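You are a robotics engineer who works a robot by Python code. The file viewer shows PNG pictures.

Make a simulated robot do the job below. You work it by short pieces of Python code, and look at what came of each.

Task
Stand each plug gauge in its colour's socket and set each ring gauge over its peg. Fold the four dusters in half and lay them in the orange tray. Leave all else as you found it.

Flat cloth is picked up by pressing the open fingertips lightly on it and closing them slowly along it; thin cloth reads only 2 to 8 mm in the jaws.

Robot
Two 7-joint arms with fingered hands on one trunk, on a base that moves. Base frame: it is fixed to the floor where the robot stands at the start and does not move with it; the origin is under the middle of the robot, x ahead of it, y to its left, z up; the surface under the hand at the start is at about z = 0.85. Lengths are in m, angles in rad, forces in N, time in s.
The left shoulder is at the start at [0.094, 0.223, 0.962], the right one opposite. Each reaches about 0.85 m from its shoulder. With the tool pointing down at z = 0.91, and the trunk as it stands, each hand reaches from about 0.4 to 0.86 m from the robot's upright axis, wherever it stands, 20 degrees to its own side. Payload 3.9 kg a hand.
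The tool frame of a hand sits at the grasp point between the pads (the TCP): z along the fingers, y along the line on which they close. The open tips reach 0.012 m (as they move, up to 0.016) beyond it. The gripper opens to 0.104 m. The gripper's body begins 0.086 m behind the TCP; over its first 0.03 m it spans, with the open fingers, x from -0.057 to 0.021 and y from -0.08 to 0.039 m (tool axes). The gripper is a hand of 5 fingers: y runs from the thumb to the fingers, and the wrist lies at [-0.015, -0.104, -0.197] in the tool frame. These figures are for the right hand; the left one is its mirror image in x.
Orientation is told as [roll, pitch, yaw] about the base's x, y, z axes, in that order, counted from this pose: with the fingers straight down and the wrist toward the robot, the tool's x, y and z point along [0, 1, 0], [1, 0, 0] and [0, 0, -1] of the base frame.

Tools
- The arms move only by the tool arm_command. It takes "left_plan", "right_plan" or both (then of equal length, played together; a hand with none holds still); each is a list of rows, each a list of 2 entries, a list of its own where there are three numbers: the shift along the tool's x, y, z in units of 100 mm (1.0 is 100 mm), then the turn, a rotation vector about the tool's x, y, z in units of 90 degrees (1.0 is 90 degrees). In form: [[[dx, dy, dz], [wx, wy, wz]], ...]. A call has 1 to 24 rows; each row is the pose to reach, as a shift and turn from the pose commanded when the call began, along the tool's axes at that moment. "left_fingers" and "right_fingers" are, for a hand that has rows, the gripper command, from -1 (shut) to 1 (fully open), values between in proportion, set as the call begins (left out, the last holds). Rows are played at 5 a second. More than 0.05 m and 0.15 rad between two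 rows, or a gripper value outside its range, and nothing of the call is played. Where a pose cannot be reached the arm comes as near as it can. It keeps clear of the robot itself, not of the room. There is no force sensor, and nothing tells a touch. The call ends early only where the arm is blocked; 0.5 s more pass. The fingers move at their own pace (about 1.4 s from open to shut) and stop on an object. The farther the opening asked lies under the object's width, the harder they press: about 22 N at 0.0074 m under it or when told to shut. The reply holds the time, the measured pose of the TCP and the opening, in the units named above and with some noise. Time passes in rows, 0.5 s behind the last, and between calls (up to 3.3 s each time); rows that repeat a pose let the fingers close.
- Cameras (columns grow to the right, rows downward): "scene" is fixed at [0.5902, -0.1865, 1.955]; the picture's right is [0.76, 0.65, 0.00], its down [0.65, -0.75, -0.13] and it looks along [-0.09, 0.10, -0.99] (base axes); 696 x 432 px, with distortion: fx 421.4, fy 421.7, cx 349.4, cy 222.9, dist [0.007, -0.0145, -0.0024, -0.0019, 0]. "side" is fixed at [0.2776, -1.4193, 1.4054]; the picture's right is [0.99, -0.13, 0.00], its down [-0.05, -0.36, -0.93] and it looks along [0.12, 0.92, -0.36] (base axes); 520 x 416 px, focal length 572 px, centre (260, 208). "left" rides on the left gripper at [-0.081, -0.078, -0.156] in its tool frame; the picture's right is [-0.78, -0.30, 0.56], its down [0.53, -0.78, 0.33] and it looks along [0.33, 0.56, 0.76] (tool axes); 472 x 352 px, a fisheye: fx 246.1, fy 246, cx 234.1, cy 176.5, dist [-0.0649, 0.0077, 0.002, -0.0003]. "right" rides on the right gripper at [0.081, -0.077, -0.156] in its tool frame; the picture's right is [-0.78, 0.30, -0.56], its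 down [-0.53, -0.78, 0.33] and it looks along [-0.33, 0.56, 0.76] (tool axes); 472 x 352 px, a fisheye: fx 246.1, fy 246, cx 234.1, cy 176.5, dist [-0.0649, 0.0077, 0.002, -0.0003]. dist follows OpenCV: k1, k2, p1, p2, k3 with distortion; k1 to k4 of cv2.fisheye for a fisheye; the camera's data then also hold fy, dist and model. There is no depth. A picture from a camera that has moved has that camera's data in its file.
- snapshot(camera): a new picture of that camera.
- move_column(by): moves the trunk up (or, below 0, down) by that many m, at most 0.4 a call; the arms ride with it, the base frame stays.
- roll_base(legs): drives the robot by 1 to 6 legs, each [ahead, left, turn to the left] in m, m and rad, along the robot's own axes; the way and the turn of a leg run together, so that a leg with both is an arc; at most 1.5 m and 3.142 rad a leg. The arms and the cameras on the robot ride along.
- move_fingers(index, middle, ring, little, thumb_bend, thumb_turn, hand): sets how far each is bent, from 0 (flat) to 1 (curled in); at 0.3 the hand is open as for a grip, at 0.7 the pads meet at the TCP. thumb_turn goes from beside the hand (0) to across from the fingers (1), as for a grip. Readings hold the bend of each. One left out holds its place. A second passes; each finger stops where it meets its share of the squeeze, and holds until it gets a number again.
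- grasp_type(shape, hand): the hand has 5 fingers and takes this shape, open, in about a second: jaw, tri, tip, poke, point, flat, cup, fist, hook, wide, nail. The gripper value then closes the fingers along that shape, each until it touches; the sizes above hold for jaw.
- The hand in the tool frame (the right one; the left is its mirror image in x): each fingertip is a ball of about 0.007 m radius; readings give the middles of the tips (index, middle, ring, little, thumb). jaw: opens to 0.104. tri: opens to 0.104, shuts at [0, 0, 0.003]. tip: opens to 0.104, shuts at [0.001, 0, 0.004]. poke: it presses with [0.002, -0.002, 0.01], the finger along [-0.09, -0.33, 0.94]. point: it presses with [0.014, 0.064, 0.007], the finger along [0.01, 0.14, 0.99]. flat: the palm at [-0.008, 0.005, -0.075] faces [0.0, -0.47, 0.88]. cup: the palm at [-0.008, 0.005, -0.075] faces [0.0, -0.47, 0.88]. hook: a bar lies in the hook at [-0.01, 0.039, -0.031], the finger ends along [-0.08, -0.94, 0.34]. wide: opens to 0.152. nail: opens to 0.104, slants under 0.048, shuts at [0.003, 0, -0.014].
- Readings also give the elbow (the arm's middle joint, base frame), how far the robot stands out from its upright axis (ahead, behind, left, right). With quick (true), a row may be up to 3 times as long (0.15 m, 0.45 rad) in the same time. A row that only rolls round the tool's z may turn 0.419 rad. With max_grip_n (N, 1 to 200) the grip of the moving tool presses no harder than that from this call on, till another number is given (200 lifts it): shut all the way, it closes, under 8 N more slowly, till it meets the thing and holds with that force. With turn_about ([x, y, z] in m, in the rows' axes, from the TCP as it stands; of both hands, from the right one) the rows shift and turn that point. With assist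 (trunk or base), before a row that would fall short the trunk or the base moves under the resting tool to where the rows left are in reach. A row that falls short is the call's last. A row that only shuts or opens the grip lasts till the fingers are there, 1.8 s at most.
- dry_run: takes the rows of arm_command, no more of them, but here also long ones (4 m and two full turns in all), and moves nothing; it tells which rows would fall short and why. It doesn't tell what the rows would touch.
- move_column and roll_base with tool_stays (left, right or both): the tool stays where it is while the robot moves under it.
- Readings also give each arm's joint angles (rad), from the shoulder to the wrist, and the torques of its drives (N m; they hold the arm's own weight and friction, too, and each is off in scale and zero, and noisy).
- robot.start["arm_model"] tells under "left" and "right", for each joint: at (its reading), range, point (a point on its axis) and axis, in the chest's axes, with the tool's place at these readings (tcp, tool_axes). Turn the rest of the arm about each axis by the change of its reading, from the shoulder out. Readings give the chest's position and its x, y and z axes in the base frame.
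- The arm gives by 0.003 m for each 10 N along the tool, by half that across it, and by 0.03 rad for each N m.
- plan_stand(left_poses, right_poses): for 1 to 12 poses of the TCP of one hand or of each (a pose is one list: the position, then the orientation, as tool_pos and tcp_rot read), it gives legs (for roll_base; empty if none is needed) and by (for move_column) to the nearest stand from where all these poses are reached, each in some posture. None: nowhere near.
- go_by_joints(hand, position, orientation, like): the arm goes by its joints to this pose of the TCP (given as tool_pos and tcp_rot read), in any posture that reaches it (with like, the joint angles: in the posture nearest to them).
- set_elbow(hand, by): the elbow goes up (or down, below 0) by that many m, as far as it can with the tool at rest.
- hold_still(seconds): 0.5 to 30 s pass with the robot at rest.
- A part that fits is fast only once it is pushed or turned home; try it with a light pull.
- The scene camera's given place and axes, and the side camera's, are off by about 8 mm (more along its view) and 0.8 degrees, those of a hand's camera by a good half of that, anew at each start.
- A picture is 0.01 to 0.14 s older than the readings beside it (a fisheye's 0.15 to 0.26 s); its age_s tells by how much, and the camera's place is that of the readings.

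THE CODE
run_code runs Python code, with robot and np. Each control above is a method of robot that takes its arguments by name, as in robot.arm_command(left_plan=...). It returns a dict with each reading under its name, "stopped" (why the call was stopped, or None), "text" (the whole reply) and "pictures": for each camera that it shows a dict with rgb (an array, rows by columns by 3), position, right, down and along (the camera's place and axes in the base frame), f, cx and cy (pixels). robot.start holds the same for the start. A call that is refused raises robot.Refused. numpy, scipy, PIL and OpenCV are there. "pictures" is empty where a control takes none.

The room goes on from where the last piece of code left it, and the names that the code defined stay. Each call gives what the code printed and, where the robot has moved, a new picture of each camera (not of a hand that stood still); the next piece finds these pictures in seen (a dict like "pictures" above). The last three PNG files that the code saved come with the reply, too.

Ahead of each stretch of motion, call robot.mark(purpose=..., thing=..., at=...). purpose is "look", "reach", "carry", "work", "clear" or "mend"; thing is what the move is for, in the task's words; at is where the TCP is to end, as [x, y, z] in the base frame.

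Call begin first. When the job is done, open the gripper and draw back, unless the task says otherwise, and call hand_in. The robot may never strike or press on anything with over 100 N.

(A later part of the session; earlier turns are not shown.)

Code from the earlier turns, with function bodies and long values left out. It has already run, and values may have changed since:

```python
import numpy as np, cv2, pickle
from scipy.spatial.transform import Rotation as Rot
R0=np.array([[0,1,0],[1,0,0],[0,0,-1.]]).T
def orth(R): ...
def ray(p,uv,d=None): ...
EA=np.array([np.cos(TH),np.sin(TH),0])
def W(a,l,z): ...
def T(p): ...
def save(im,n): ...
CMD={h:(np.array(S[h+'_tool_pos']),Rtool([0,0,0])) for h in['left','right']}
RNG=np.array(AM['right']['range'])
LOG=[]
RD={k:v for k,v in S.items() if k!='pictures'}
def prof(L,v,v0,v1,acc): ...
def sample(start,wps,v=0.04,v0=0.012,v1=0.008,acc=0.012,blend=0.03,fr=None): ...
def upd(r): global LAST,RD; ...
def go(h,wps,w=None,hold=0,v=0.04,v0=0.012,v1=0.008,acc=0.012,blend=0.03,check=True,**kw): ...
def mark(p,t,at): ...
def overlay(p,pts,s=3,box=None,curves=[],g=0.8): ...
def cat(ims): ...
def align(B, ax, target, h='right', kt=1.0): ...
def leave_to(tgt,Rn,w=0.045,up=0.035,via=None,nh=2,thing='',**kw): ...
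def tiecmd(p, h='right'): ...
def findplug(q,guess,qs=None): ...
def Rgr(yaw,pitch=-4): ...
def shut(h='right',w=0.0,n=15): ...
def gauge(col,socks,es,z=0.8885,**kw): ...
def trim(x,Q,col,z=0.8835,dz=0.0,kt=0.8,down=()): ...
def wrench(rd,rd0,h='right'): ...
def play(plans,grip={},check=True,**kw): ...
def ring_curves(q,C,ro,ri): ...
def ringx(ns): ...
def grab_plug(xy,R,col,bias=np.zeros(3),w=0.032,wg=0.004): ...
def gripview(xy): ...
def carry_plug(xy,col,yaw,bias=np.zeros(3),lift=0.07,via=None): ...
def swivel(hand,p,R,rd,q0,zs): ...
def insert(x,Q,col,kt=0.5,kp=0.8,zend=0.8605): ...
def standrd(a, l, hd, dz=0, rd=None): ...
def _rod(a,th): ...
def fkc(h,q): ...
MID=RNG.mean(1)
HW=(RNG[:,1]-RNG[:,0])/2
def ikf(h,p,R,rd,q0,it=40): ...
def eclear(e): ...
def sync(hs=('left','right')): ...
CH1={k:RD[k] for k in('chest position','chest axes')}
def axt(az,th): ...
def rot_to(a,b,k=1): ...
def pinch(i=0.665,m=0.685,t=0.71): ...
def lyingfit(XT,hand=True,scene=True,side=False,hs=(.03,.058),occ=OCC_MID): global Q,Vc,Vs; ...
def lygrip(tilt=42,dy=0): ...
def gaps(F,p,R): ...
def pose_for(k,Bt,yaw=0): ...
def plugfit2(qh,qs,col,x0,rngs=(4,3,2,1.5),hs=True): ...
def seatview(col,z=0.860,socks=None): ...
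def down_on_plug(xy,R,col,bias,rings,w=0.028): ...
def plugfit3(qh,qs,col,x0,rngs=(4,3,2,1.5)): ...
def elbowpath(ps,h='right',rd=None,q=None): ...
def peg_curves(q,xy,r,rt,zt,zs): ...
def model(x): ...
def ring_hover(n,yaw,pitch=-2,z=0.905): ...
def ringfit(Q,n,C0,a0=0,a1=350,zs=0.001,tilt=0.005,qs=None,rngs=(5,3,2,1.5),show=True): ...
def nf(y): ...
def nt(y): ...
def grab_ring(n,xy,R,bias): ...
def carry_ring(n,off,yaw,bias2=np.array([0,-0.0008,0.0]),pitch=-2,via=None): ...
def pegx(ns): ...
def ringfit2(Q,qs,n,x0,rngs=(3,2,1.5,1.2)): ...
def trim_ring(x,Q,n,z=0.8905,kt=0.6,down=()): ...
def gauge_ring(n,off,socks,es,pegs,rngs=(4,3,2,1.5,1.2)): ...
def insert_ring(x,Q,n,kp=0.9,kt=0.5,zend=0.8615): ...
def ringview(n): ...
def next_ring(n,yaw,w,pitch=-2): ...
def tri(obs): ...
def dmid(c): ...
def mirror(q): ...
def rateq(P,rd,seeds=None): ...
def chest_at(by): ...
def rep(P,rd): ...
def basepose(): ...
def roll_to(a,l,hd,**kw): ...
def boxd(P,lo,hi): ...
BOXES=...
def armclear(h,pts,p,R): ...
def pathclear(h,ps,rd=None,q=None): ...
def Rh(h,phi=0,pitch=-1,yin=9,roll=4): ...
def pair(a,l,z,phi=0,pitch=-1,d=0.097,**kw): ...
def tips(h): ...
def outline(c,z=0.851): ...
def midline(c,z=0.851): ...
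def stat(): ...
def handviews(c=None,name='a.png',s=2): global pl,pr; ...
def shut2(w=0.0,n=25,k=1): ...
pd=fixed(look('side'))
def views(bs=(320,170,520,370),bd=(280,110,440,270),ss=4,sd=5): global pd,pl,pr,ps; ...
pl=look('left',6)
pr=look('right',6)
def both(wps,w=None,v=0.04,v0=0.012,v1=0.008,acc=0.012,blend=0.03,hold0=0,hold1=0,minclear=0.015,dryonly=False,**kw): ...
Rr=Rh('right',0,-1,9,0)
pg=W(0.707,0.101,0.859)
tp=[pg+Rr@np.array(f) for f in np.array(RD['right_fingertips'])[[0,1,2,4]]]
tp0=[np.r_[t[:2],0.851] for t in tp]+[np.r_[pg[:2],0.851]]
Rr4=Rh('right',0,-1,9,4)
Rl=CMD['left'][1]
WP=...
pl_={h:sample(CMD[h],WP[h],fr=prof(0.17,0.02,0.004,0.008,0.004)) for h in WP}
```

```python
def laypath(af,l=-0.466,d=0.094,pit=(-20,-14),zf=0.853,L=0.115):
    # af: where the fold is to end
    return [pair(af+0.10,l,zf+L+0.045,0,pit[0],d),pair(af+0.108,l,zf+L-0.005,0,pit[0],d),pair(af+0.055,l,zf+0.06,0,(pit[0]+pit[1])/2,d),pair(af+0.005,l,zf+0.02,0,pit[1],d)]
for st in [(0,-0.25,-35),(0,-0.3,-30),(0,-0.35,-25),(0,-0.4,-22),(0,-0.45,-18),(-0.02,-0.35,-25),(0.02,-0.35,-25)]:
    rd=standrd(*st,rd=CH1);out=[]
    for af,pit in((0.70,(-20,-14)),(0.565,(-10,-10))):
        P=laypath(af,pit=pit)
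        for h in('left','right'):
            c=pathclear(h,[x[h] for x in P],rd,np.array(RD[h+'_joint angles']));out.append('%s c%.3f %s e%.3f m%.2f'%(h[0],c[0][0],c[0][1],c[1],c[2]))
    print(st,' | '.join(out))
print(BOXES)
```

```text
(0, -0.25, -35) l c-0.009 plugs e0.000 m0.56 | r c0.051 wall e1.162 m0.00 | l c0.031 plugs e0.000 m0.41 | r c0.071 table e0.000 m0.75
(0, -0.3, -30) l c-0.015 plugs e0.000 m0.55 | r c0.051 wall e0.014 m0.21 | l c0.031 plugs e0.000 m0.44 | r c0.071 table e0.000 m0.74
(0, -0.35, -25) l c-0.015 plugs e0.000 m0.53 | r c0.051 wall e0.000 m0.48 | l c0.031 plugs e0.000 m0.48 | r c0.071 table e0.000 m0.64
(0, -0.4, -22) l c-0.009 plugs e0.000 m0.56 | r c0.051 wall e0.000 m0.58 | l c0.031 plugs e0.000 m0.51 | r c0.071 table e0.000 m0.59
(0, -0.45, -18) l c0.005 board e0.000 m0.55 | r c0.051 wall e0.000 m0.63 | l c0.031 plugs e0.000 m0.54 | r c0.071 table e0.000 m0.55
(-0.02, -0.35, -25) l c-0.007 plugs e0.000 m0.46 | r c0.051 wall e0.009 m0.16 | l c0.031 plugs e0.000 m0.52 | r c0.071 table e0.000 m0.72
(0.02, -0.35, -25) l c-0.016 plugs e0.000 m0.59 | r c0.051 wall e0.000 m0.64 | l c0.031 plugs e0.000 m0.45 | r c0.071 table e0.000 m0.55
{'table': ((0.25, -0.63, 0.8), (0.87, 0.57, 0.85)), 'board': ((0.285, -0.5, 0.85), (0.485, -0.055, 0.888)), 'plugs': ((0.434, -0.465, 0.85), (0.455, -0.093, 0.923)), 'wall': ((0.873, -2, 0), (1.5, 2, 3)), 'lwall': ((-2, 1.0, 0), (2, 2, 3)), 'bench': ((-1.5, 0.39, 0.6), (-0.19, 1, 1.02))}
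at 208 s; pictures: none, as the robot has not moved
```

```python
print(RNG)
def ik0(h,p,R,rd,q0,k0=0.0,it=12,wt=None):
    C=orth(np.array(rd['chest axes']).T);c=np.array(rd['chest position']);pc=C.T@(p-c);Rc=C.T@R;q=np.array(q0,float)
    for k in range(it):
        t,Rt,pts,ax=fkc(h,q);E=Rc@Rt.T;e=np.r_[pc-t,0.3*0.5*np.array([E[2,1]-E[1,2],E[0,2]-E[2,0],E[1,0]-E[0,1]])]
        J=np.r_[np.cross(ax,t-pts).T,0.3*ax.T];Ji=J.T@np.linalg.inv(J@J.T+1e-4*np.eye(6));N=np.eye(7)-np.linalg.pinv(J)@J
        u=(q-MID)/HW;dq=Ji@e+(N@(-k0*u/HW) if k<2 else 0);dq*=min(1,0.4/max(np.abs(dq).max(),1e-9))
        q=np.clip(q+dq,RNG[:,0],RNG[:,1])
    t,Rt,pts,ax=fkc(h,q);m=np.minimum(q-RNG[:,0],RNG[:,1]-q)
    return q,np.linalg.norm(pc-t)+0.1*np.linalg.norm(Rc-Rt),m.min(),m.argmin()+1,pts@C.T+c
def poseof(rd,h): return np.array(rd[h+'_tool_pos']),Rot.from_euler('xyz',rd[h+'_tcp_rot']).as_matrix()@R0
for i in range(len(LOG)-10,len(LOG)):
    for h in('left','right'):
        A,B=LOG[i-1],LOG[i];p0,Ra=poseof(A,h);p1,Rb=poseof(B,h)
        if np.linalg.norm(p1-p0)<0.02: continue
        q=np.array(A[h+'_joint angles'])
        for p,R in sample((p0,Ra),[(p1,Rb)]): q,e,m,j,pts=ik0(h,p,R,B,q)
        print(i,h,'pred',q.round(2),'real',np.round(B[h+'_joint angles'],2),'elbow z',pts[3][2].round(3),B[h+'_elbow'][2])
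```

```text
[[-1.1519  2.9671]
 [-0.4014  2.5656]
 [-2.5656  2.5656]
 [ 0.0349  2.5133]
 [-2.8623  2.8623]
 [-2.0071  2.0071]
 [-3.002   3.002 ]]
82 left pred [ 1.48  0.26 -0.77  1.08  0.72 -1.39  0.41] real [ 1.52  0.31 -0.86  1.1   0.8  -1.36  0.45] elbow z 0.958 0.9703
82 right pred [ 1.71  0.26 -1.28  0.97  1.1  -1.16  0.55] real [ 1.71  0.26 -1.26  0.98  1.08 -1.17  0.55] elbow z 1.023 1.0206
83 left pred [ 1.48  0.3  -0.87  1.09  0.78 -1.32  0.45] real [ 1.48  0.31 -0.87  1.1   0.78 -1.32  0.46] elbow z 0.956 0.9563
83 right pred [ 1.67  0.26 -1.27  0.97  1.07 -1.13  0.55] real [ 1.68  0.27 -1.3   0.99  1.08 -1.12  0.57] elbow z 1.009 1.013
86 left pred [ 1.53  0.3  -0.85  1.08  0.8  -1.37  0.44] real [ 1.53  0.3  -0.85  1.1   0.8  -1.38  0.44] elbow z 0.974 0.9739
86 right pred [ 1.73  0.26 -1.28  0.97  1.11 -1.17  0.55] real [ 1.73  0.26 -1.27  0.98  1.1  -1.18  0.55] elbow z 1.029 1.0297
87 left pred [ 1.8   0.21 -0.81  0.87  0.86 -1.51  0.35] real [ 1.79  0.21 -0.79  0.89  0.84 -1.52  0.35] elbow z 1.058 1.0555
87 right pred [ 1.95  0.15 -1.2   0.74  1.2  -1.33  0.4 ] real [ 1.94  0.16 -1.17  0.76  1.17 -1.35  0.41] elbow z 1.101 1.0991
88 left pred [ 1.63  0.32 -0.79  1.    0.84 -1.44  0.34] real [ 1.63  0.34 -0.8   1.03  0.85 -1.44  0.35] elbow z 1.003 1.0041
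88 right pred [ 1.79  0.02 -1.28  0.72  1.03 -1.2   0.54] real [ 1.8   0.03 -1.3   0.74  1.04 -1.21  0.56] elbow z 1.049 1.0484
89 right pred [ 1.72  0.03 -1.33  0.74  1.01 -1.14  0.58] real [ 1.74  0.03 -1.36  0.76  1.03 -1.13  0.6 ] elbow z 1.024 1.0249
91 left pred [ 1.79  0.23 -0.8   0.87  0.86 -1.51  0.33] real [ 1.79  0.24 -0.78  0.89  0.86 -1.52  0.33] elbow z 1.055 1.0551
91 right pred [ 1.97  0.07 -1.22  0.62  1.2  -1.31  0.4 ] real [ 1.97  0.07 -1.22  0.64  1.19 -1.32  0.41] elbow z 1.108 1.109
at 208 s; pictures: none, as the robot has not moved
```

```python
def pathclear(h,ps,rd=None,q=None):
    rd=rd or RD;q=np.array(RD[h+'_joint angles']) if q is None else q;best=(9,);em=0;mm=9
    for p,R in ps:
        q,e,m,j,pts=ik0(h,p,R,rd,q);best=min(best,armclear(h,pts,p,R));em=max(em,e);mm=min(mm,m)
    return best,round(em,3),round(mm,2),q
for o in swivel('left',*CMD['left'],RD,np.array(RD['left_joint angles']),[1.055,1.09,1.12,1.15]): print(o)
QL={z:o[2] for z,o in zip((0,0.035,0.065,0.095),swivel('left',*CMD['left'],RD,np.array(RD['left_joint angles']),[1.055,1.09,1.12,1.15]))}
def carried(st,dz=0):
    # the hands' poses after the base has gone to st
    x,y,h0=RD['robot x, y, heading'];Rz=Rot.from_euler('z',np.radians(st[2])-h0).as_matrix()
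    return {h:(Rz@(CMD[h][0]-[x,y,0])+W(st[0],st[1],dz),Rz@CMD[h][1]) for h in CMD}
for st in [(0,-0.35,-25),(0,-0.42,-20)]:
  for dz in(0,0.05):
    for ez in(0,0.065,0.095):
        rd=standrd(*st,dz=dz,rd=CH1);out=[];S0=carried(st,dz)
        for af,pit in((0.70,(-16,-14)),(0.565,(-8,-8))):
            P=laypath(af,pit=pit)
            for h in('left','right'):
                c=pathclear(h,sample(S0[h],[x[h] for x in P]),rd,QL[ez] if h=='left' else np.array(RD[h+'_joint angles']));out.append('%s c%.3f %s e%.3f m%.2f'%(h[0],c[0][0],c[0][1],c[1],c[2]))
        print(st,dz,ez,' | '.join(out))
```

```text
(array([0.358, 0.394, 1.055]), np.float64(0.0), array([ 1.79,  0.23, -0.8 ,  0.87,  0.86, -1.51,  0.32]))
(array([0.348, 0.417, 1.09 ]), np.float64(0.0), array([ 1.92,  0.31, -1.18,  0.87,  1.19, -1.37,  0.41]))
(array([0.339, 0.425, 1.12 ]), np.float64(0.0), array([ 2.04,  0.34, -1.48,  0.87,  1.44, -1.25,  0.44]))
(array([0.329, 0.423, 1.15 ]), np.float64(0.0), array([ 2.16,  0.33, -1.77,  0.87,  1.69, -1.13,  0.44]))
(0, -0.35, -25) 0 0 l c-0.037 plugs e0.000 m0.47 | r c0.048 wall e0.000 m0.10 | l c-0.045 board e0.000 m0.31 | r c0.071 table e0.000 m0.53
(0, -0.35, -25) 0 0.065 l c0.050 wall e0.000 m0.55 | r c0.048 wall e0.000 m0.10 | l c0.035 plugs e0.000 m0.62 | r c0.071 table e0.000 m0.53
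(0, -0.35, -25) 0 0.095 l c0.050 wall e0.000 m0.48 | r c0.048 wall e0.000 m0.10 | l c0.035 plugs e0.000 m0.52 | r c0.071 table e0.000 m0.53
(0, -0.35, -25) 0.05 0 l c-0.017 plugs e0.000 m0.51 | r c0.048 wall e0.000 m0.38 | l c-0.022 board e0.000 m0.40 | r c0.071 table e0.000 m0.53
(0, -0.35, -25) 0.05 0.065 l c0.048 wall e0.000 m0.58 | r c0.048 wall e0.000 m0.38 | l c0.035 plugs e0.000 m0.62 | r c0.071 table e0.000 m0.53
(0, -0.35, -25) 0.05 0.095 l c0.048 wall e0.000 m0.46 | r c0.048 wall e0.000 m0.38 | l c0.035 plugs e0.000 m0.48 | r c0.071 table e0.000 m0.53
(0, -0.42, -20) 0 0 l c-0.030 board e0.000 m0.48 | r c0.050 wall e0.000 m0.47 | l c-0.050 board e0.000 m0.38 | r c0.071 table e0.000 m0.53
(0, -0.42, -20) 0 0.065 l c0.051 wall e0.000 m0.56 | r c0.050 wall e0.000 m0.47 | l c0.035 plugs e0.000 m0.59 | r c0.071 table e0.000 m0.53
(0, -0.42, -20) 0 0.095 l c0.051 wall e0.000 m0.51 | r c0.050 wall e0.000 m0.47 | l c0.035 plugs e0.000 m0.54 | r c0.071 table e0.000 m0.53
(0, -0.42, -20) 0.05 0 l c-0.006 board e0.000 m0.52 | r c0.048 wall e0.000 m0.48 | l c-0.026 board e0.000 m0.46 | r c0.071 table e0.000 m0.53
(0, -0.42, -20) 0.05 0.065 l c0.048 wall e0.000 m0.60 | r c0.048 wall e0.000 m0.48 | l c0.035 plugs e0.000 m0.59 | r c0.071 table e0.000 m0.53
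(0, -0.42, -20) 0.05 0.095 l c0.048 wall e0.000 m0.49 | r c0.048 wall e0.000 m0.48 | l c0.035 plugs e0.000 m0.51 | r c0.071 table e0.000 m0.53
at 208 s; pictures: none, as the robot has not moved
```

```python
for st in [(0,-0.38,-22),(0,-0.40,-21),(-0.01,-0.40,-21)]:
    rd=standrd(*st,dz=0.03,rd=CH1);out=[];S0=carried(st,0.03)
    for af,pit in((0.695,(-16,-14)),(0.565,(-8,-8))):
        P=laypath(af,pit=pit)
        for h in('left','right'):
            c=pathclear(h,sample(S0[h],[x[h] for x in P]),rd,QL[0.065] if h=='left' else np.array(RD[h+'_joint angles']));out.append('%s c%.3f %s e%.3f m%.2f'%(h[0],c[0][0],c[0][1],c[1],c[2]))
    print(st,' | '.join(out))
print(sorted({(round(float(T(np.array(list(r['robot x, y, heading'][:2])+[0]))[0]),2),round(float(T(np.array(list(r['robot x, y, heading'][:2])+[0]))[1]),2)) for r in LOG if 'robot x, y, heading' in r}))
mark('carry','pink duster',W(0.70,-0.56,0.873))
r=robot.set_elbow(hand='left',by=0.065);upd(r);print(r['stopped']);stat();print(RD['left_joint angles'],RD['left_elbow'])
```

```text
(0, -0.38, -22) l c0.053 wall e0.000 m0.58 | r c0.053 wall e0.000 m0.48 | l c0.035 plugs e0.000 m0.61 | r c0.071 table e0.000 m0.53
(0, -0.4, -21) l c0.054 wall e0.000 m0.59 | r c0.054 wall e0.000 m0.48 | l c0.035 plugs e0.000 m0.60 | r c0.071 table e0.000 m0.53
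(-0.01, -0.4, -21) l c0.053 wall e0.000 m0.55 | r c0.053 wall e0.000 m0.47 | l c0.035 plugs e0.000 m0.63 | r c0.071 table e0.000 m0.53
[(-0.03, 0.11), (-0.02, 0.15), (0.0, 0.0)]
None
left meas [0.6964 0.2482 1.0218] cmd [0.697 0.248 1.02 ] w 0.0042 tau [21.55, 0.41, 4.32, -1.09, -0.41, 0.62, -0.29] 
   tips y [-0.0029  0.0084 -0.0001 -0.007 ] z [ 0.0018  0.0008  0.0012 -0.0015] tipz [1.0203 1.0204 1.0188 1.0231] roterr [0.01 0.01 0.1 ]
right meas [0.7075 0.0595 1.0215] cmd [0.706 0.06  1.02 ] w 0.0001 tau [21.38, 1.55, 3.56, 0.85, -0.5, 0.54, -0.02] 
   tips y [-0.0028 -0.0002  0.0007 -0.0135] z [0.0022 0.004  0.0004 0.0021] tipz [1.0194 1.0169 1.0195 1.019 ] roterr [-0.48  0.05  0.01]
[2.042, 0.353, -1.468, 0.881, 1.431, -1.257, 0.449] [0.4477, 0.3036, 1.1236]
at 210 s; pictures: scene, side
```

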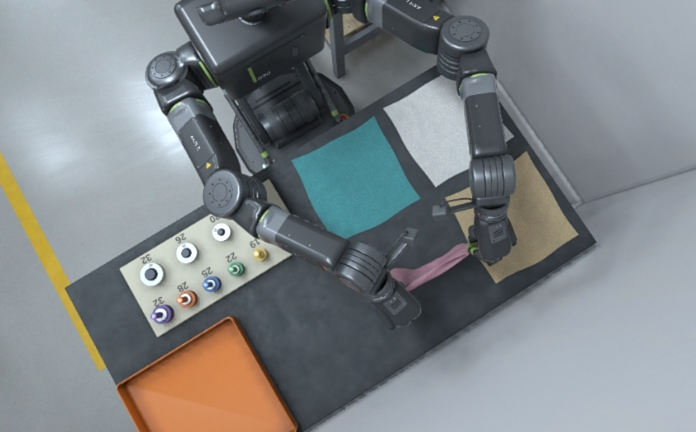

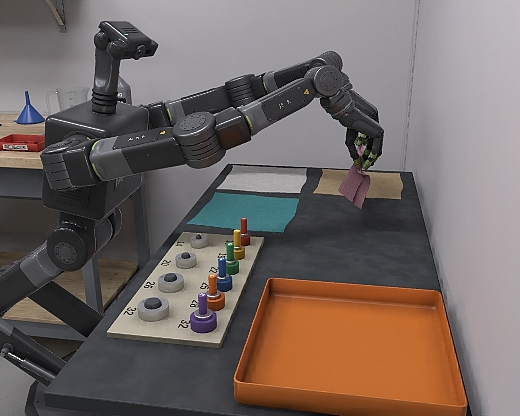

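```python
r=robot.move_column(by=0.03);upd(r);print(r['stopped']);sync();stat()
CH2=dict(RD)
roll_to(-0.005,-0.39,-22)
stat()
views(bs=(90,240,330,432),bd=(280,110,480,330),ss=4,sd=4)
```

```text
None
left meas [0.6983 0.2481 1.0506] cmd [0.697  0.2479 1.0503] w 0.0042 tau [23.6, 1.29, 2.54, 3.41, -0.09, 0.68, -0.2] 
   tips y [-0.0029  0.0084 -0.0001 -0.007 ] z [ 0.0018  0.0008  0.0012 -0.0015] tipz [1.0491 1.0493 1.0477 1.0519] roterr [0. 0. 0.]
right meas [0.7091 0.0598 1.0501] cmd [0.7065 0.0602 1.0497] w 0.0001 tau [20.73, 1.38, 1.54, 4.82, -0.34, 0.66, -0.01] 
   tips y [-0.0028 -0.0002  0.0001 -0.0135] z [ 0.0022  0.004  -0.0003  0.0021] tipz [1.048  1.0455 1.0488 1.0476] roterr [0. 0. 0.]
leg [ 0.048 -0.498 -0.071] None now [ -0.002  -0.387 -21.715] t 217.3
left meas [ 0.7339 -0.3016  1.0517] cmd [ 0.733  -0.3013  1.0503] w 0.0042 tau [23.05, 0.88, 3.25, 3.13, -0.18, 0.76, -0.24] 
   tips y [-0.0029  0.0084 -0.0001 -0.007 ] z [ 0.0018  0.0008  0.0012 -0.0015] tipz [1.0502 1.0504 1.0487 1.0529] roterr [0. 0. 0.]
right meas [ 0.732  -0.4903  1.0503] cmd [ 0.7302 -0.4889  1.0497] w 0.0001 tau [21.53, 1.69, 1.8, 4.97, -0.27, 0.64, 0.02] 
   tips y [-0.0028 -0.0002  0.0001 -0.0135] z [ 0.0022  0.004  -0.0003  0.0021] tipz [1.0482 1.0457 1.0489 1.0478] roterr [0. 0. 0.]
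at 218 s; pictures: scene, right, left, side, a.png, b.png
```

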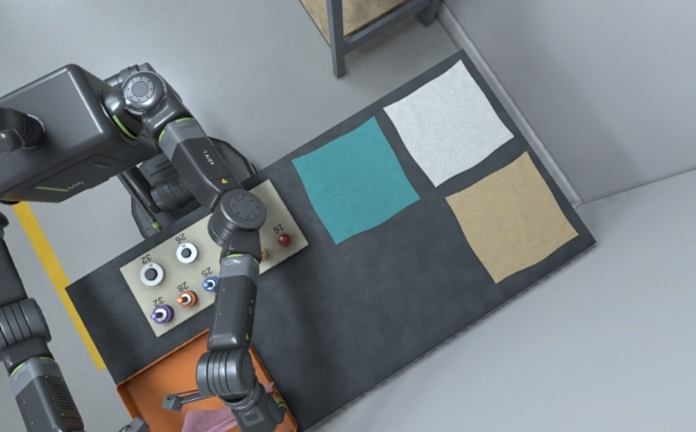

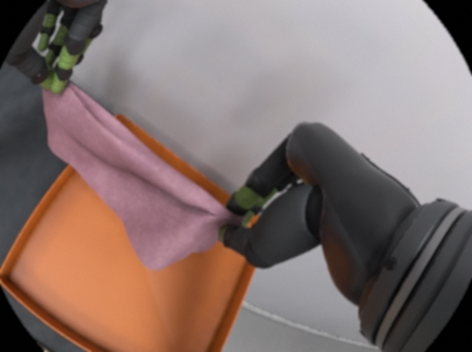

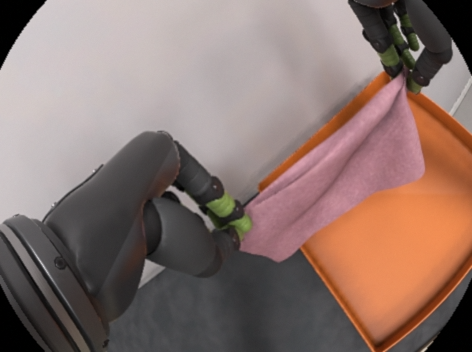

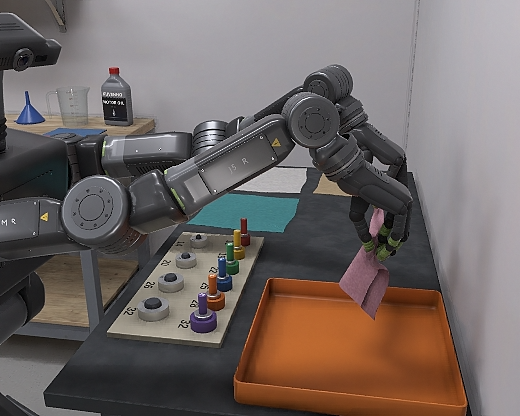

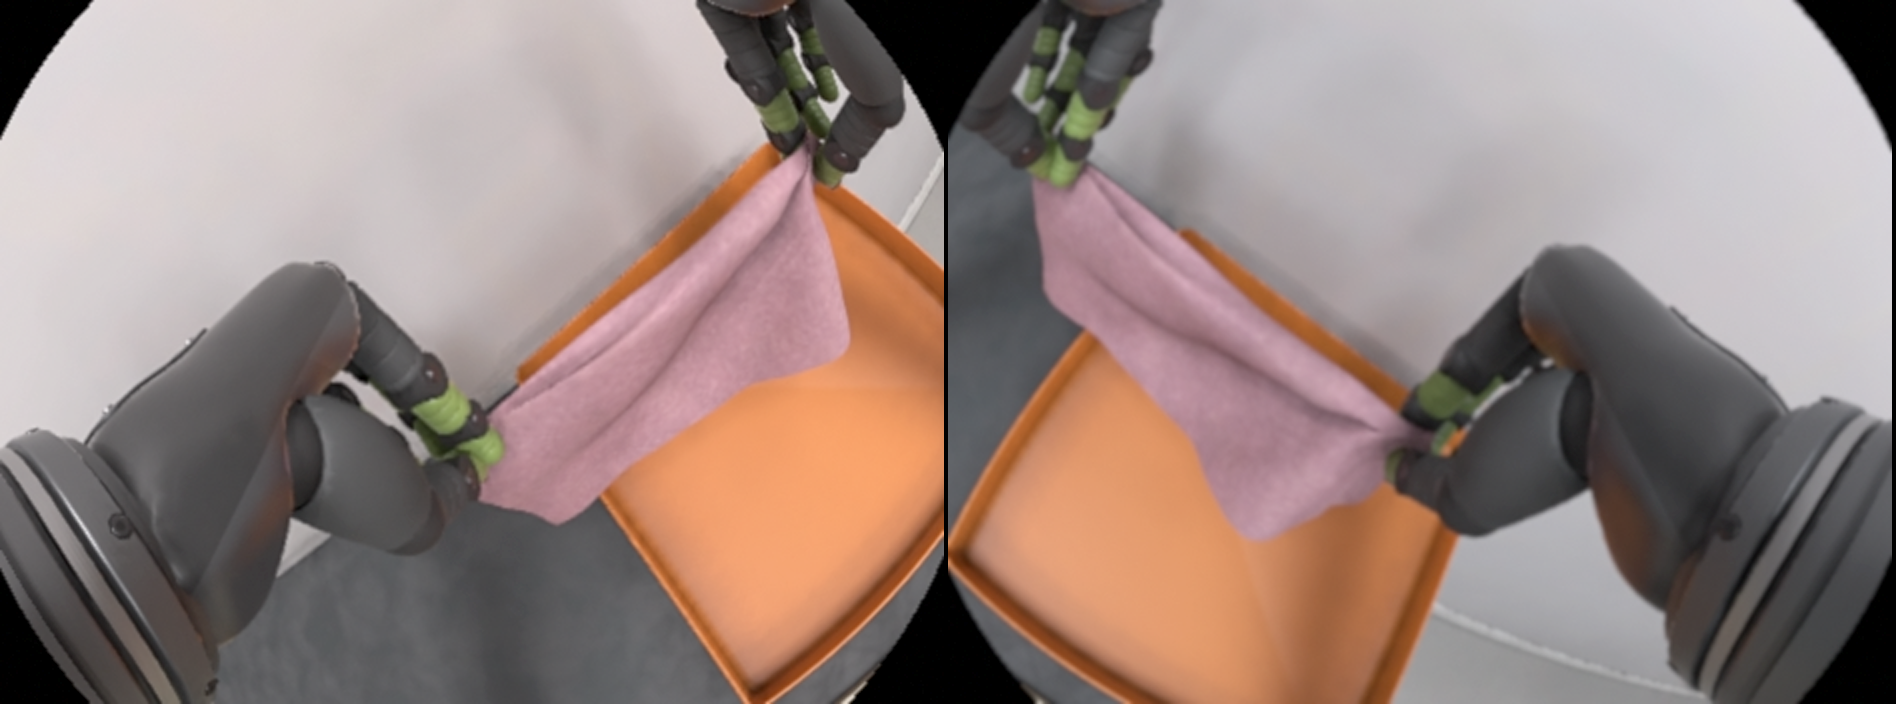

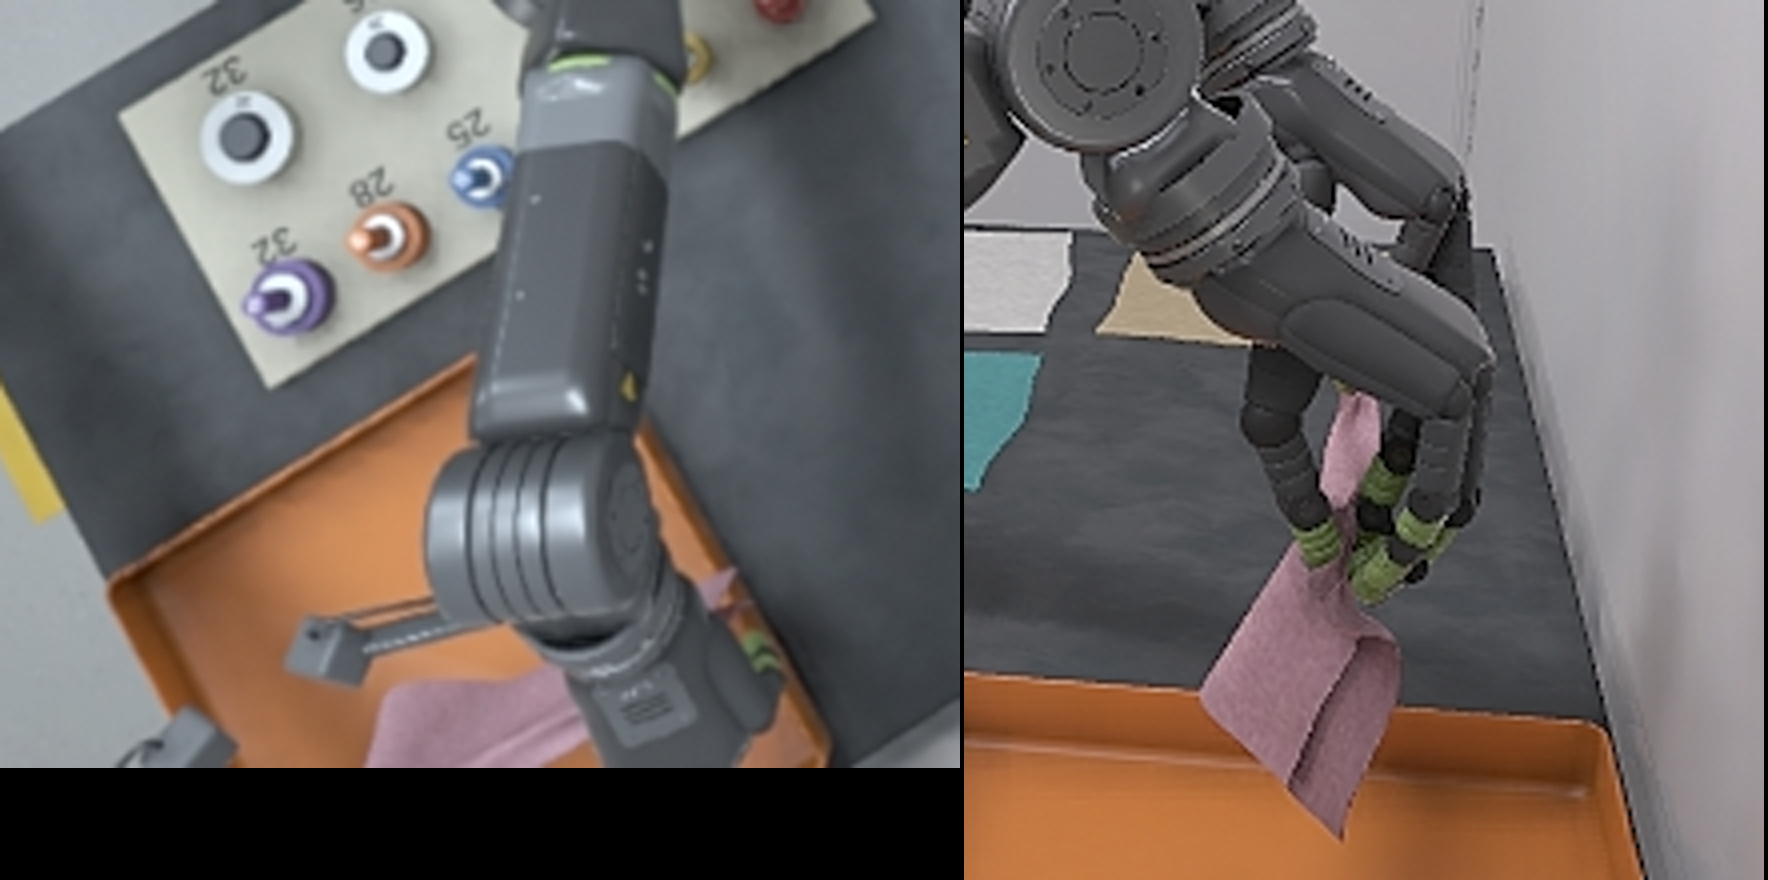

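```python
def rect(a0,a1,l0,l1,z,n=20):
    C=[(a0,l0),(a1,l0),(a1,l1),(a0,l1),(a0,l0)];return np.array([W(*(np.array(C[i])+(np.array(C[i+1])-C[i])*t),z) for i in range(4) for t in np.linspace(0,1,n)])
RIM=rect(0.537,0.855,-0.308,-0.624,0.887)
PL=tiecmd(pl,'left');PR=tiecmd(pr,'right')
save(cat([overlay(PL,[],2,curves=[RIM]),overlay(PR,[],2,curves=[RIM])]),'a.png')
save(overlay(pd,[],3,(220,200,520,416),curves=[RIM]),'b.png')
# bulge of the near flap's hem; left hem
print('bulge',T(tri([(PL,(424,173)),(PR,(153,269))])).round(3))
print('left hem',T(tri([(PL,(279,261)),(PR,(49,146))])).round(3))
for uv in[(375,319),(362,307),(340,284),(390,272)]:
    t,v=ray(pd,uv);v=v[0];print(uv,[T(t+v*((l_-T(t)[1])/(T(v)[1]))).round(3) for l_ in(-0.46,-0.50)])
```

```text
bulge [ 0.674 -0.471  0.965]
left hem [ 0.721 -0.285  0.932]
(375, 319) [array([ 0.735, -0.46 ,  0.908]), array([ 0.734, -0.5  ,  0.932])]
(362, 307) [array([ 0.714, -0.46 ,  0.928]), array([ 0.713, -0.5  ,  0.951])]
(340, 284) [array([ 0.677, -0.46 ,  0.966]), array([ 0.678, -0.5  ,  0.988])]
(390, 272) [array([ 0.753, -0.46 ,  0.994]), array([ 0.75 , -0.5  ,  1.014])]
at 218 s; pictures: a.png, b.png
```

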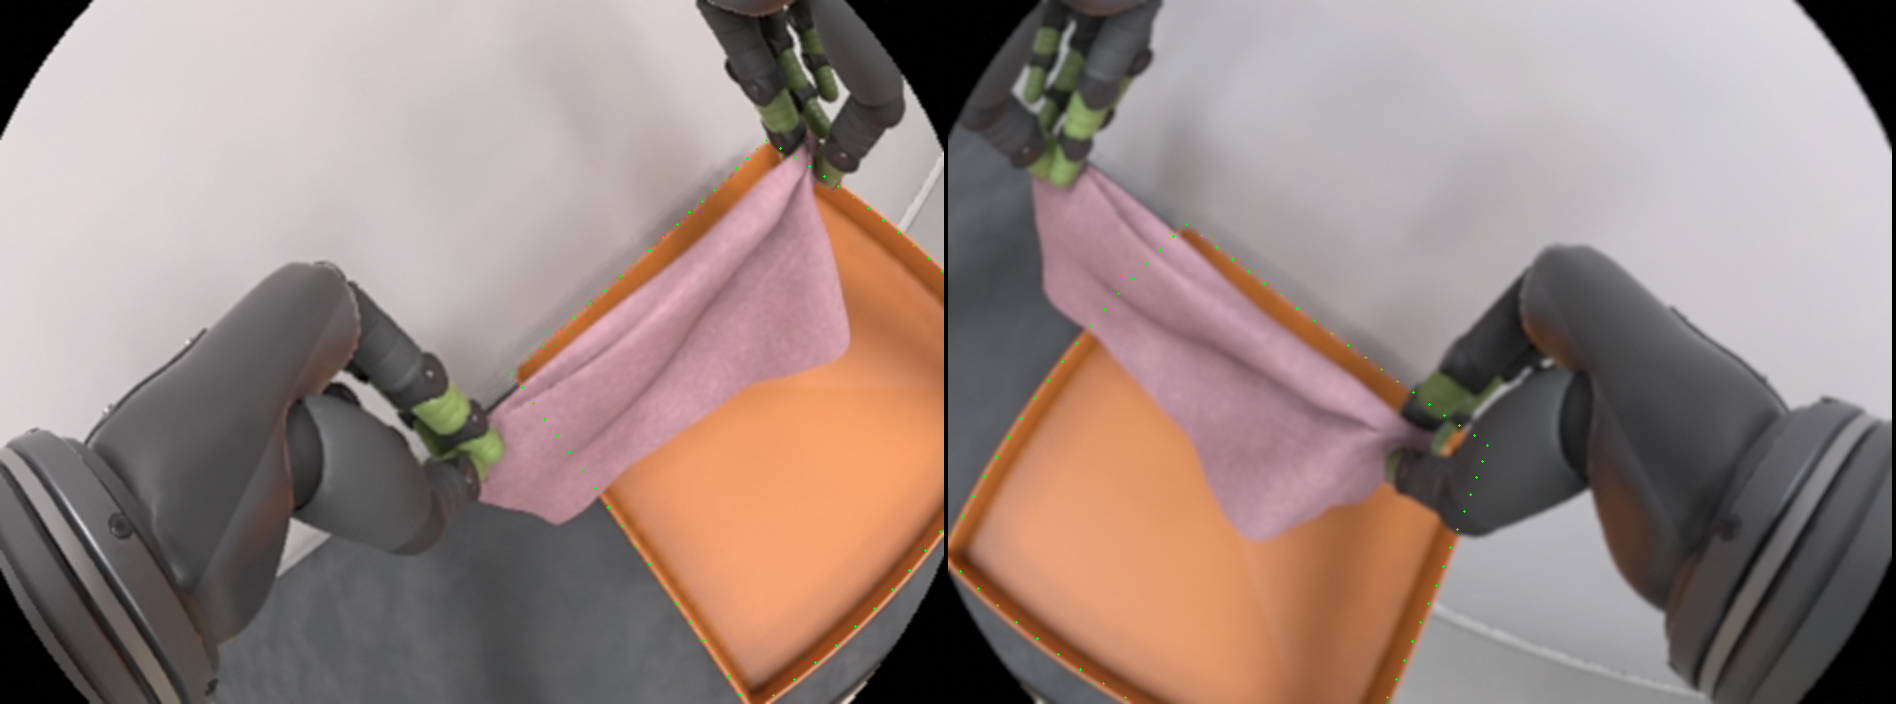

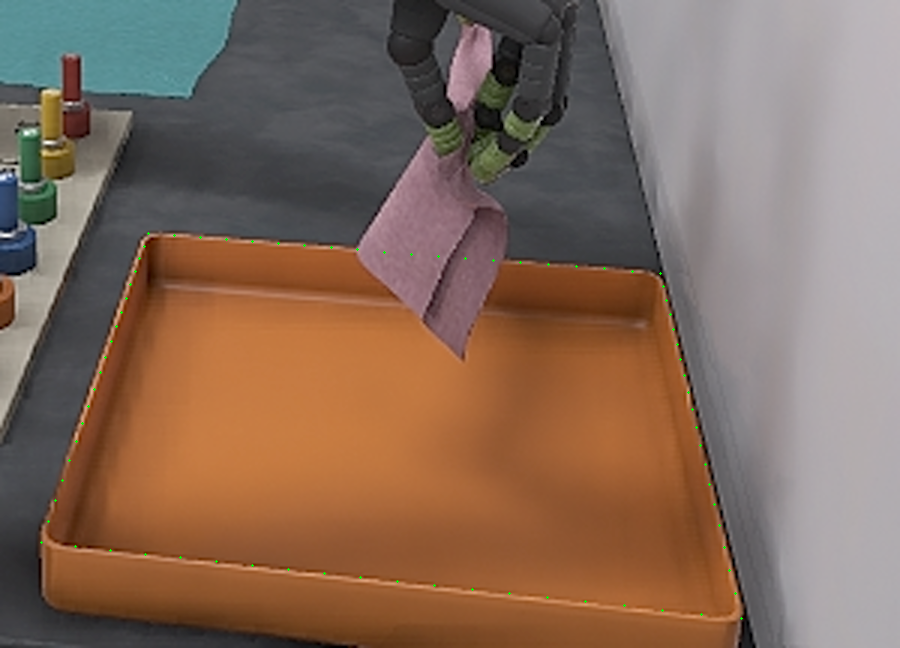

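```python
def pr2(a,l,z,pit,d=0.094,off=(0,0)):
    P=pair(a,l,z,0,pit,d);return {'left':(P['left'][0]+off[0]*EA,P['left'][1]),'right':(P['right'][0]+off[1]*EA,P['right'][1])}
o=(0,0.007);lc=-0.466
LP=[pr2(0.80,lc,1.035,-16,off=o),pr2(0.817,lc,0.985,-20,off=o),pr2(0.808,lc,0.955,-20,off=o),pr2(0.76,lc,0.908,-18,off=o),pr2(0.72,lc,0.882,-15,off=o),pr2(0.69,lc,0.874,-14,off=o)]
both(LP,v=0.022,acc=0.008,blend=0.02,dryonly=True)
```

```text
left clear -0.013 ('board', 2) ik err 0.0 margin 0.42
right clear 0.037 ('wall', 10) ik err 0.003 margin 0.07
right hand would fall short: row 5, 6, 7 (row 5: the arm is stretched; short by 0.019 m and 0.052 rad; another posture of the arm reaches the last pose; with assist the robot looks for a place from which the rows are in reach)
left fingertips at the last pose, as now bent (base frame): [[0.542, -0.567, 0.873], [0.559, -0.556, 0.876], [0.559, -0.538, 0.873], [0.565, -0.523, 0.886], [0.541, -0.557,
at 218 s; pictures: scene, side
```

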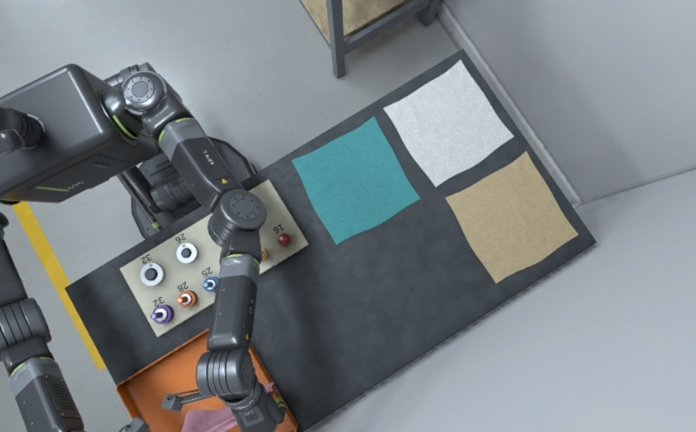

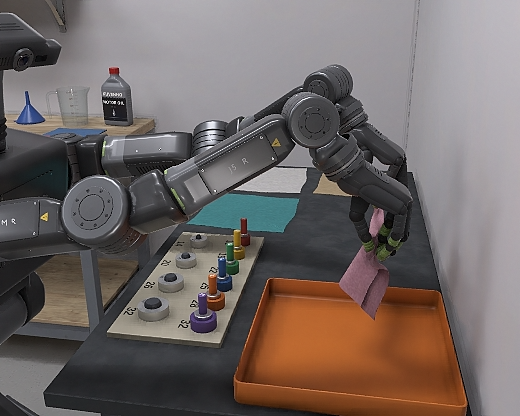

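```python
for rd in LOG[-3:]:
    print(rd['left_joint angles'],T(np.array(rd['left_elbow'])).round(3),rd['right_joint angles'],T(np.array(rd['right_elbow'])).round(3),T(np.array(rd['chest position'])).round(3),rd['chest axes'][0],rd['trunk travel left (down, up)'])
for h in('left','right'):
    z0=RD[h+'_elbow'][2]
    for o_ in swivel(h,*CMD[h],RD,np.array(RD[h+'_joint angles']),[z0+0.03,z0+0.06,z0+0.09]):
        c=pathclear(h,sample(CMD[h],[x[h] for x in LP]),RD,o_[2]);print(h,o_,c[:3])
```

```text
[2.042, 0.353, -1.468, 0.881, 1.431, -1.257, 0.449] [0.336 0.424 1.124] [1.972, 0.068, -1.22, 0.634, 1.189, -1.318, 0.41] [ 0.353 -0.118  1.109] [-0.002  0.11   1.04 ] [0.934, -0.2998, -0.1943] [-0.159, 0.232]
[1.766, 0.202, -0.789, 0.784, 0.85, -1.478, 0.281] [0.347 0.385 1.096] [1.833, -0.084, -0.621, 0.473, 0.628, -1.391, 0.236] [ 0.341 -0.077  1.121] [-0.014  0.11   1.071] [0.9412, -0.3021, -0.1513] [-0.189, 0.202]
[1.766, 0.204, -0.792, 0.785, 0.852, -1.477, 0.283] [ 0.392 -0.142  1.097] [1.834, -0.084, -0.623, 0.469, 0.63, -1.389, 0.236] [ 0.358 -0.602  1.119] [ 0.015 -0.391  1.072] [0.9191, -0.3644, -0.1501] [-0.189, 0.202]
left (array([ 0.387, -0.12 ,  1.127]), np.float64(0.0), array([ 1.89,  0.28, -1.2 ,  0.78,  1.21, -1.34,  0.37])) ((np.float64(0.045), 'plugs', 2), np.float64(0.0), np.float64(0.47))
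left (array([ 0.378, -0.113,  1.157]), np.float64(0.0), array([ 2.01,  0.3 , -1.53,  0.78,  1.49, -1.21,  0.39])) ((np.float64(0.045), 'wall', 10), np.float64(0.0), np.float64(0.48))
left (array([ 0.368, -0.116,  1.187]), np.float64(0.0), array([ 2.13,  0.29, -1.86,  0.78,  1.78, -1.09,  0.39])) ((np.float64(0.045), 'wall', 10), np.float64(0.0), np.float64(0.33))
right (array([ 0.353, -0.622,  1.149]), np.float64(0.0), array([ 1.96,  0.01, -1.33,  0.48,  1.31, -1.25,  0.34])) ((np.float64(0.038), 'wall', 10), np.float64(0.003), np.float64(0.09))
right (array([ 0.344, -0.62 ,  1.179]), np.float64(0.0), array([ 2.09,  0.01, -1.89,  0.48,  1.87, -1.11,  0.34])) ((np.float64(0.038), 'wall', 10), np.float64(0.003), np.float64(0.09))
right (array([ 0.332, -0.596,  1.206]), np.float64(0.0), array([ 2.21, -0.09, -2.57,  0.48,  2.61, -0.97,  0.22])) ((np.float64(0.038), 'wall', 10), np.float64(0.048), np.float64(0.0))
at 218 s; pictures: none, as the robot has not moved
```

```python
r=robot.set_elbow(hand='left',by=0.055);upd(r);print(r['stopped'],RD['left_joint angles'],RD['left_elbow'])
LP=[pr2(0.785,lc,1.03,-19,off=o),pr2(0.806,lc,0.982,-25,off=o),pr2(0.798,lc,0.955,-24,off=o),pr2(0.753,lc,0.908,-20,off=o),pr2(0.715,lc,0.882,-16,off=o),pr2(0.68,lc,0.874,-14,off=o)]
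both(LP,v=0.022,acc=0.008,blend=0.02,dryonly=True)
```

```text
None [1.969, 0.302, -1.398, 0.784, 1.381, -1.267, 0.386] [0.3255, -0.2225, 1.1446]
left clear 0.062 ('wall', 10) ik err 0.0 margin 0.6
right clear 0.041 ('table', 2) ik err 0.0 margin 0.34
every row is in reach
left fingertips at the last pose, as now bent (base frame): [[0.532, -0.564, 0.873], [0.549, -0.553, 0.876], [0.549, -0.535, 0.873], [0.556, -0.52, 0.886], [0.532, -0.554, 0.874]]
right fingertips at the last pose, as now bent (base frame): [[0.486, -0.738, 0.873], [0.487, -0.751, 0.871], [0.484, -0.768, 0.874], [0.481, -0.783, 0.886], [0.474, -0.742, 0.87]]
at 219 s; pictures: scene, side
```

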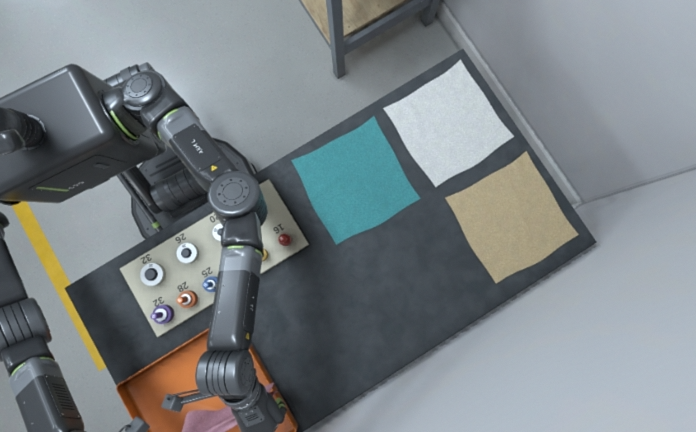

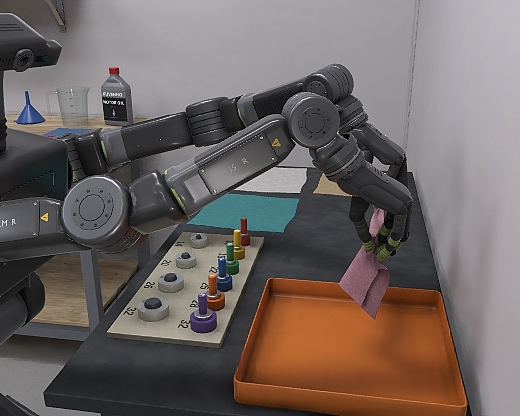

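```python
r=both(LP[:4],v=0.022,acc=0.008,blend=0.02,v1=0.012)
stat();print([T(np.array(RD[h+'_elbow'])).round(3) for h in('left','right')])
views(bs=(90,240,330,432),bd=(280,220,480,416),ss=4,sd=4)
```

```text
left clear 0.062 ('wall', 10) ik err 0.0 margin 0.6
right clear 0.049 ('table', 2) ik err 0.0 margin 0.34
left n 13 pos [ 0.6053 -0.5802  0.9089] err mm [-1.   1.   0.9] rot err [ 0.11  0.11 -0.07] w 0.0041 elbow [ 0.385 -0.102  1.072]
right n 13 pos [ 0.5559 -0.7643  0.9091] err mm [-0.5 -1.7  1.1] rot err [ 0.24 -0.29  0.01] w 0.0001 elbow [ 0.329 -0.702  0.953]
left meas [ 0.7518 -0.3713  0.9089] cmd [ 0.753 -0.372  0.908] w 0.0041 tau [21.77, 1.23, 5.61, -1.71, -0.61, 0.38, -0.33] 
   tips y [-0.0029  0.0078 -0.0001 -0.0063] z [ 0.0018  0.0018  0.0012 -0.0014] tipz [0.9063 0.9097 0.9074 0.9081] roterr [ 0.07  0.14 -0.07]
right meas [ 0.76   -0.5618  0.9091] cmd [ 0.76  -0.56   0.908] w 0.0001 tau [20.85, 1.37, 4.2, 4.01, -0.46, 0.83, -0.07] 
   tips y [-0.0028 -0.0002  0.0001 -0.0135] z [ 0.0022  0.004  -0.0003  0.0021] tipz [0.9061 0.9051 0.909  0.9025] roterr [ 0.31 -0.2   0.01]
[array([ 0.385, -0.102,  1.072]), array([ 0.329, -0.702,  0.953])]
at 223 s; pictures: scene, right, left, side, a.png, b.png
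```

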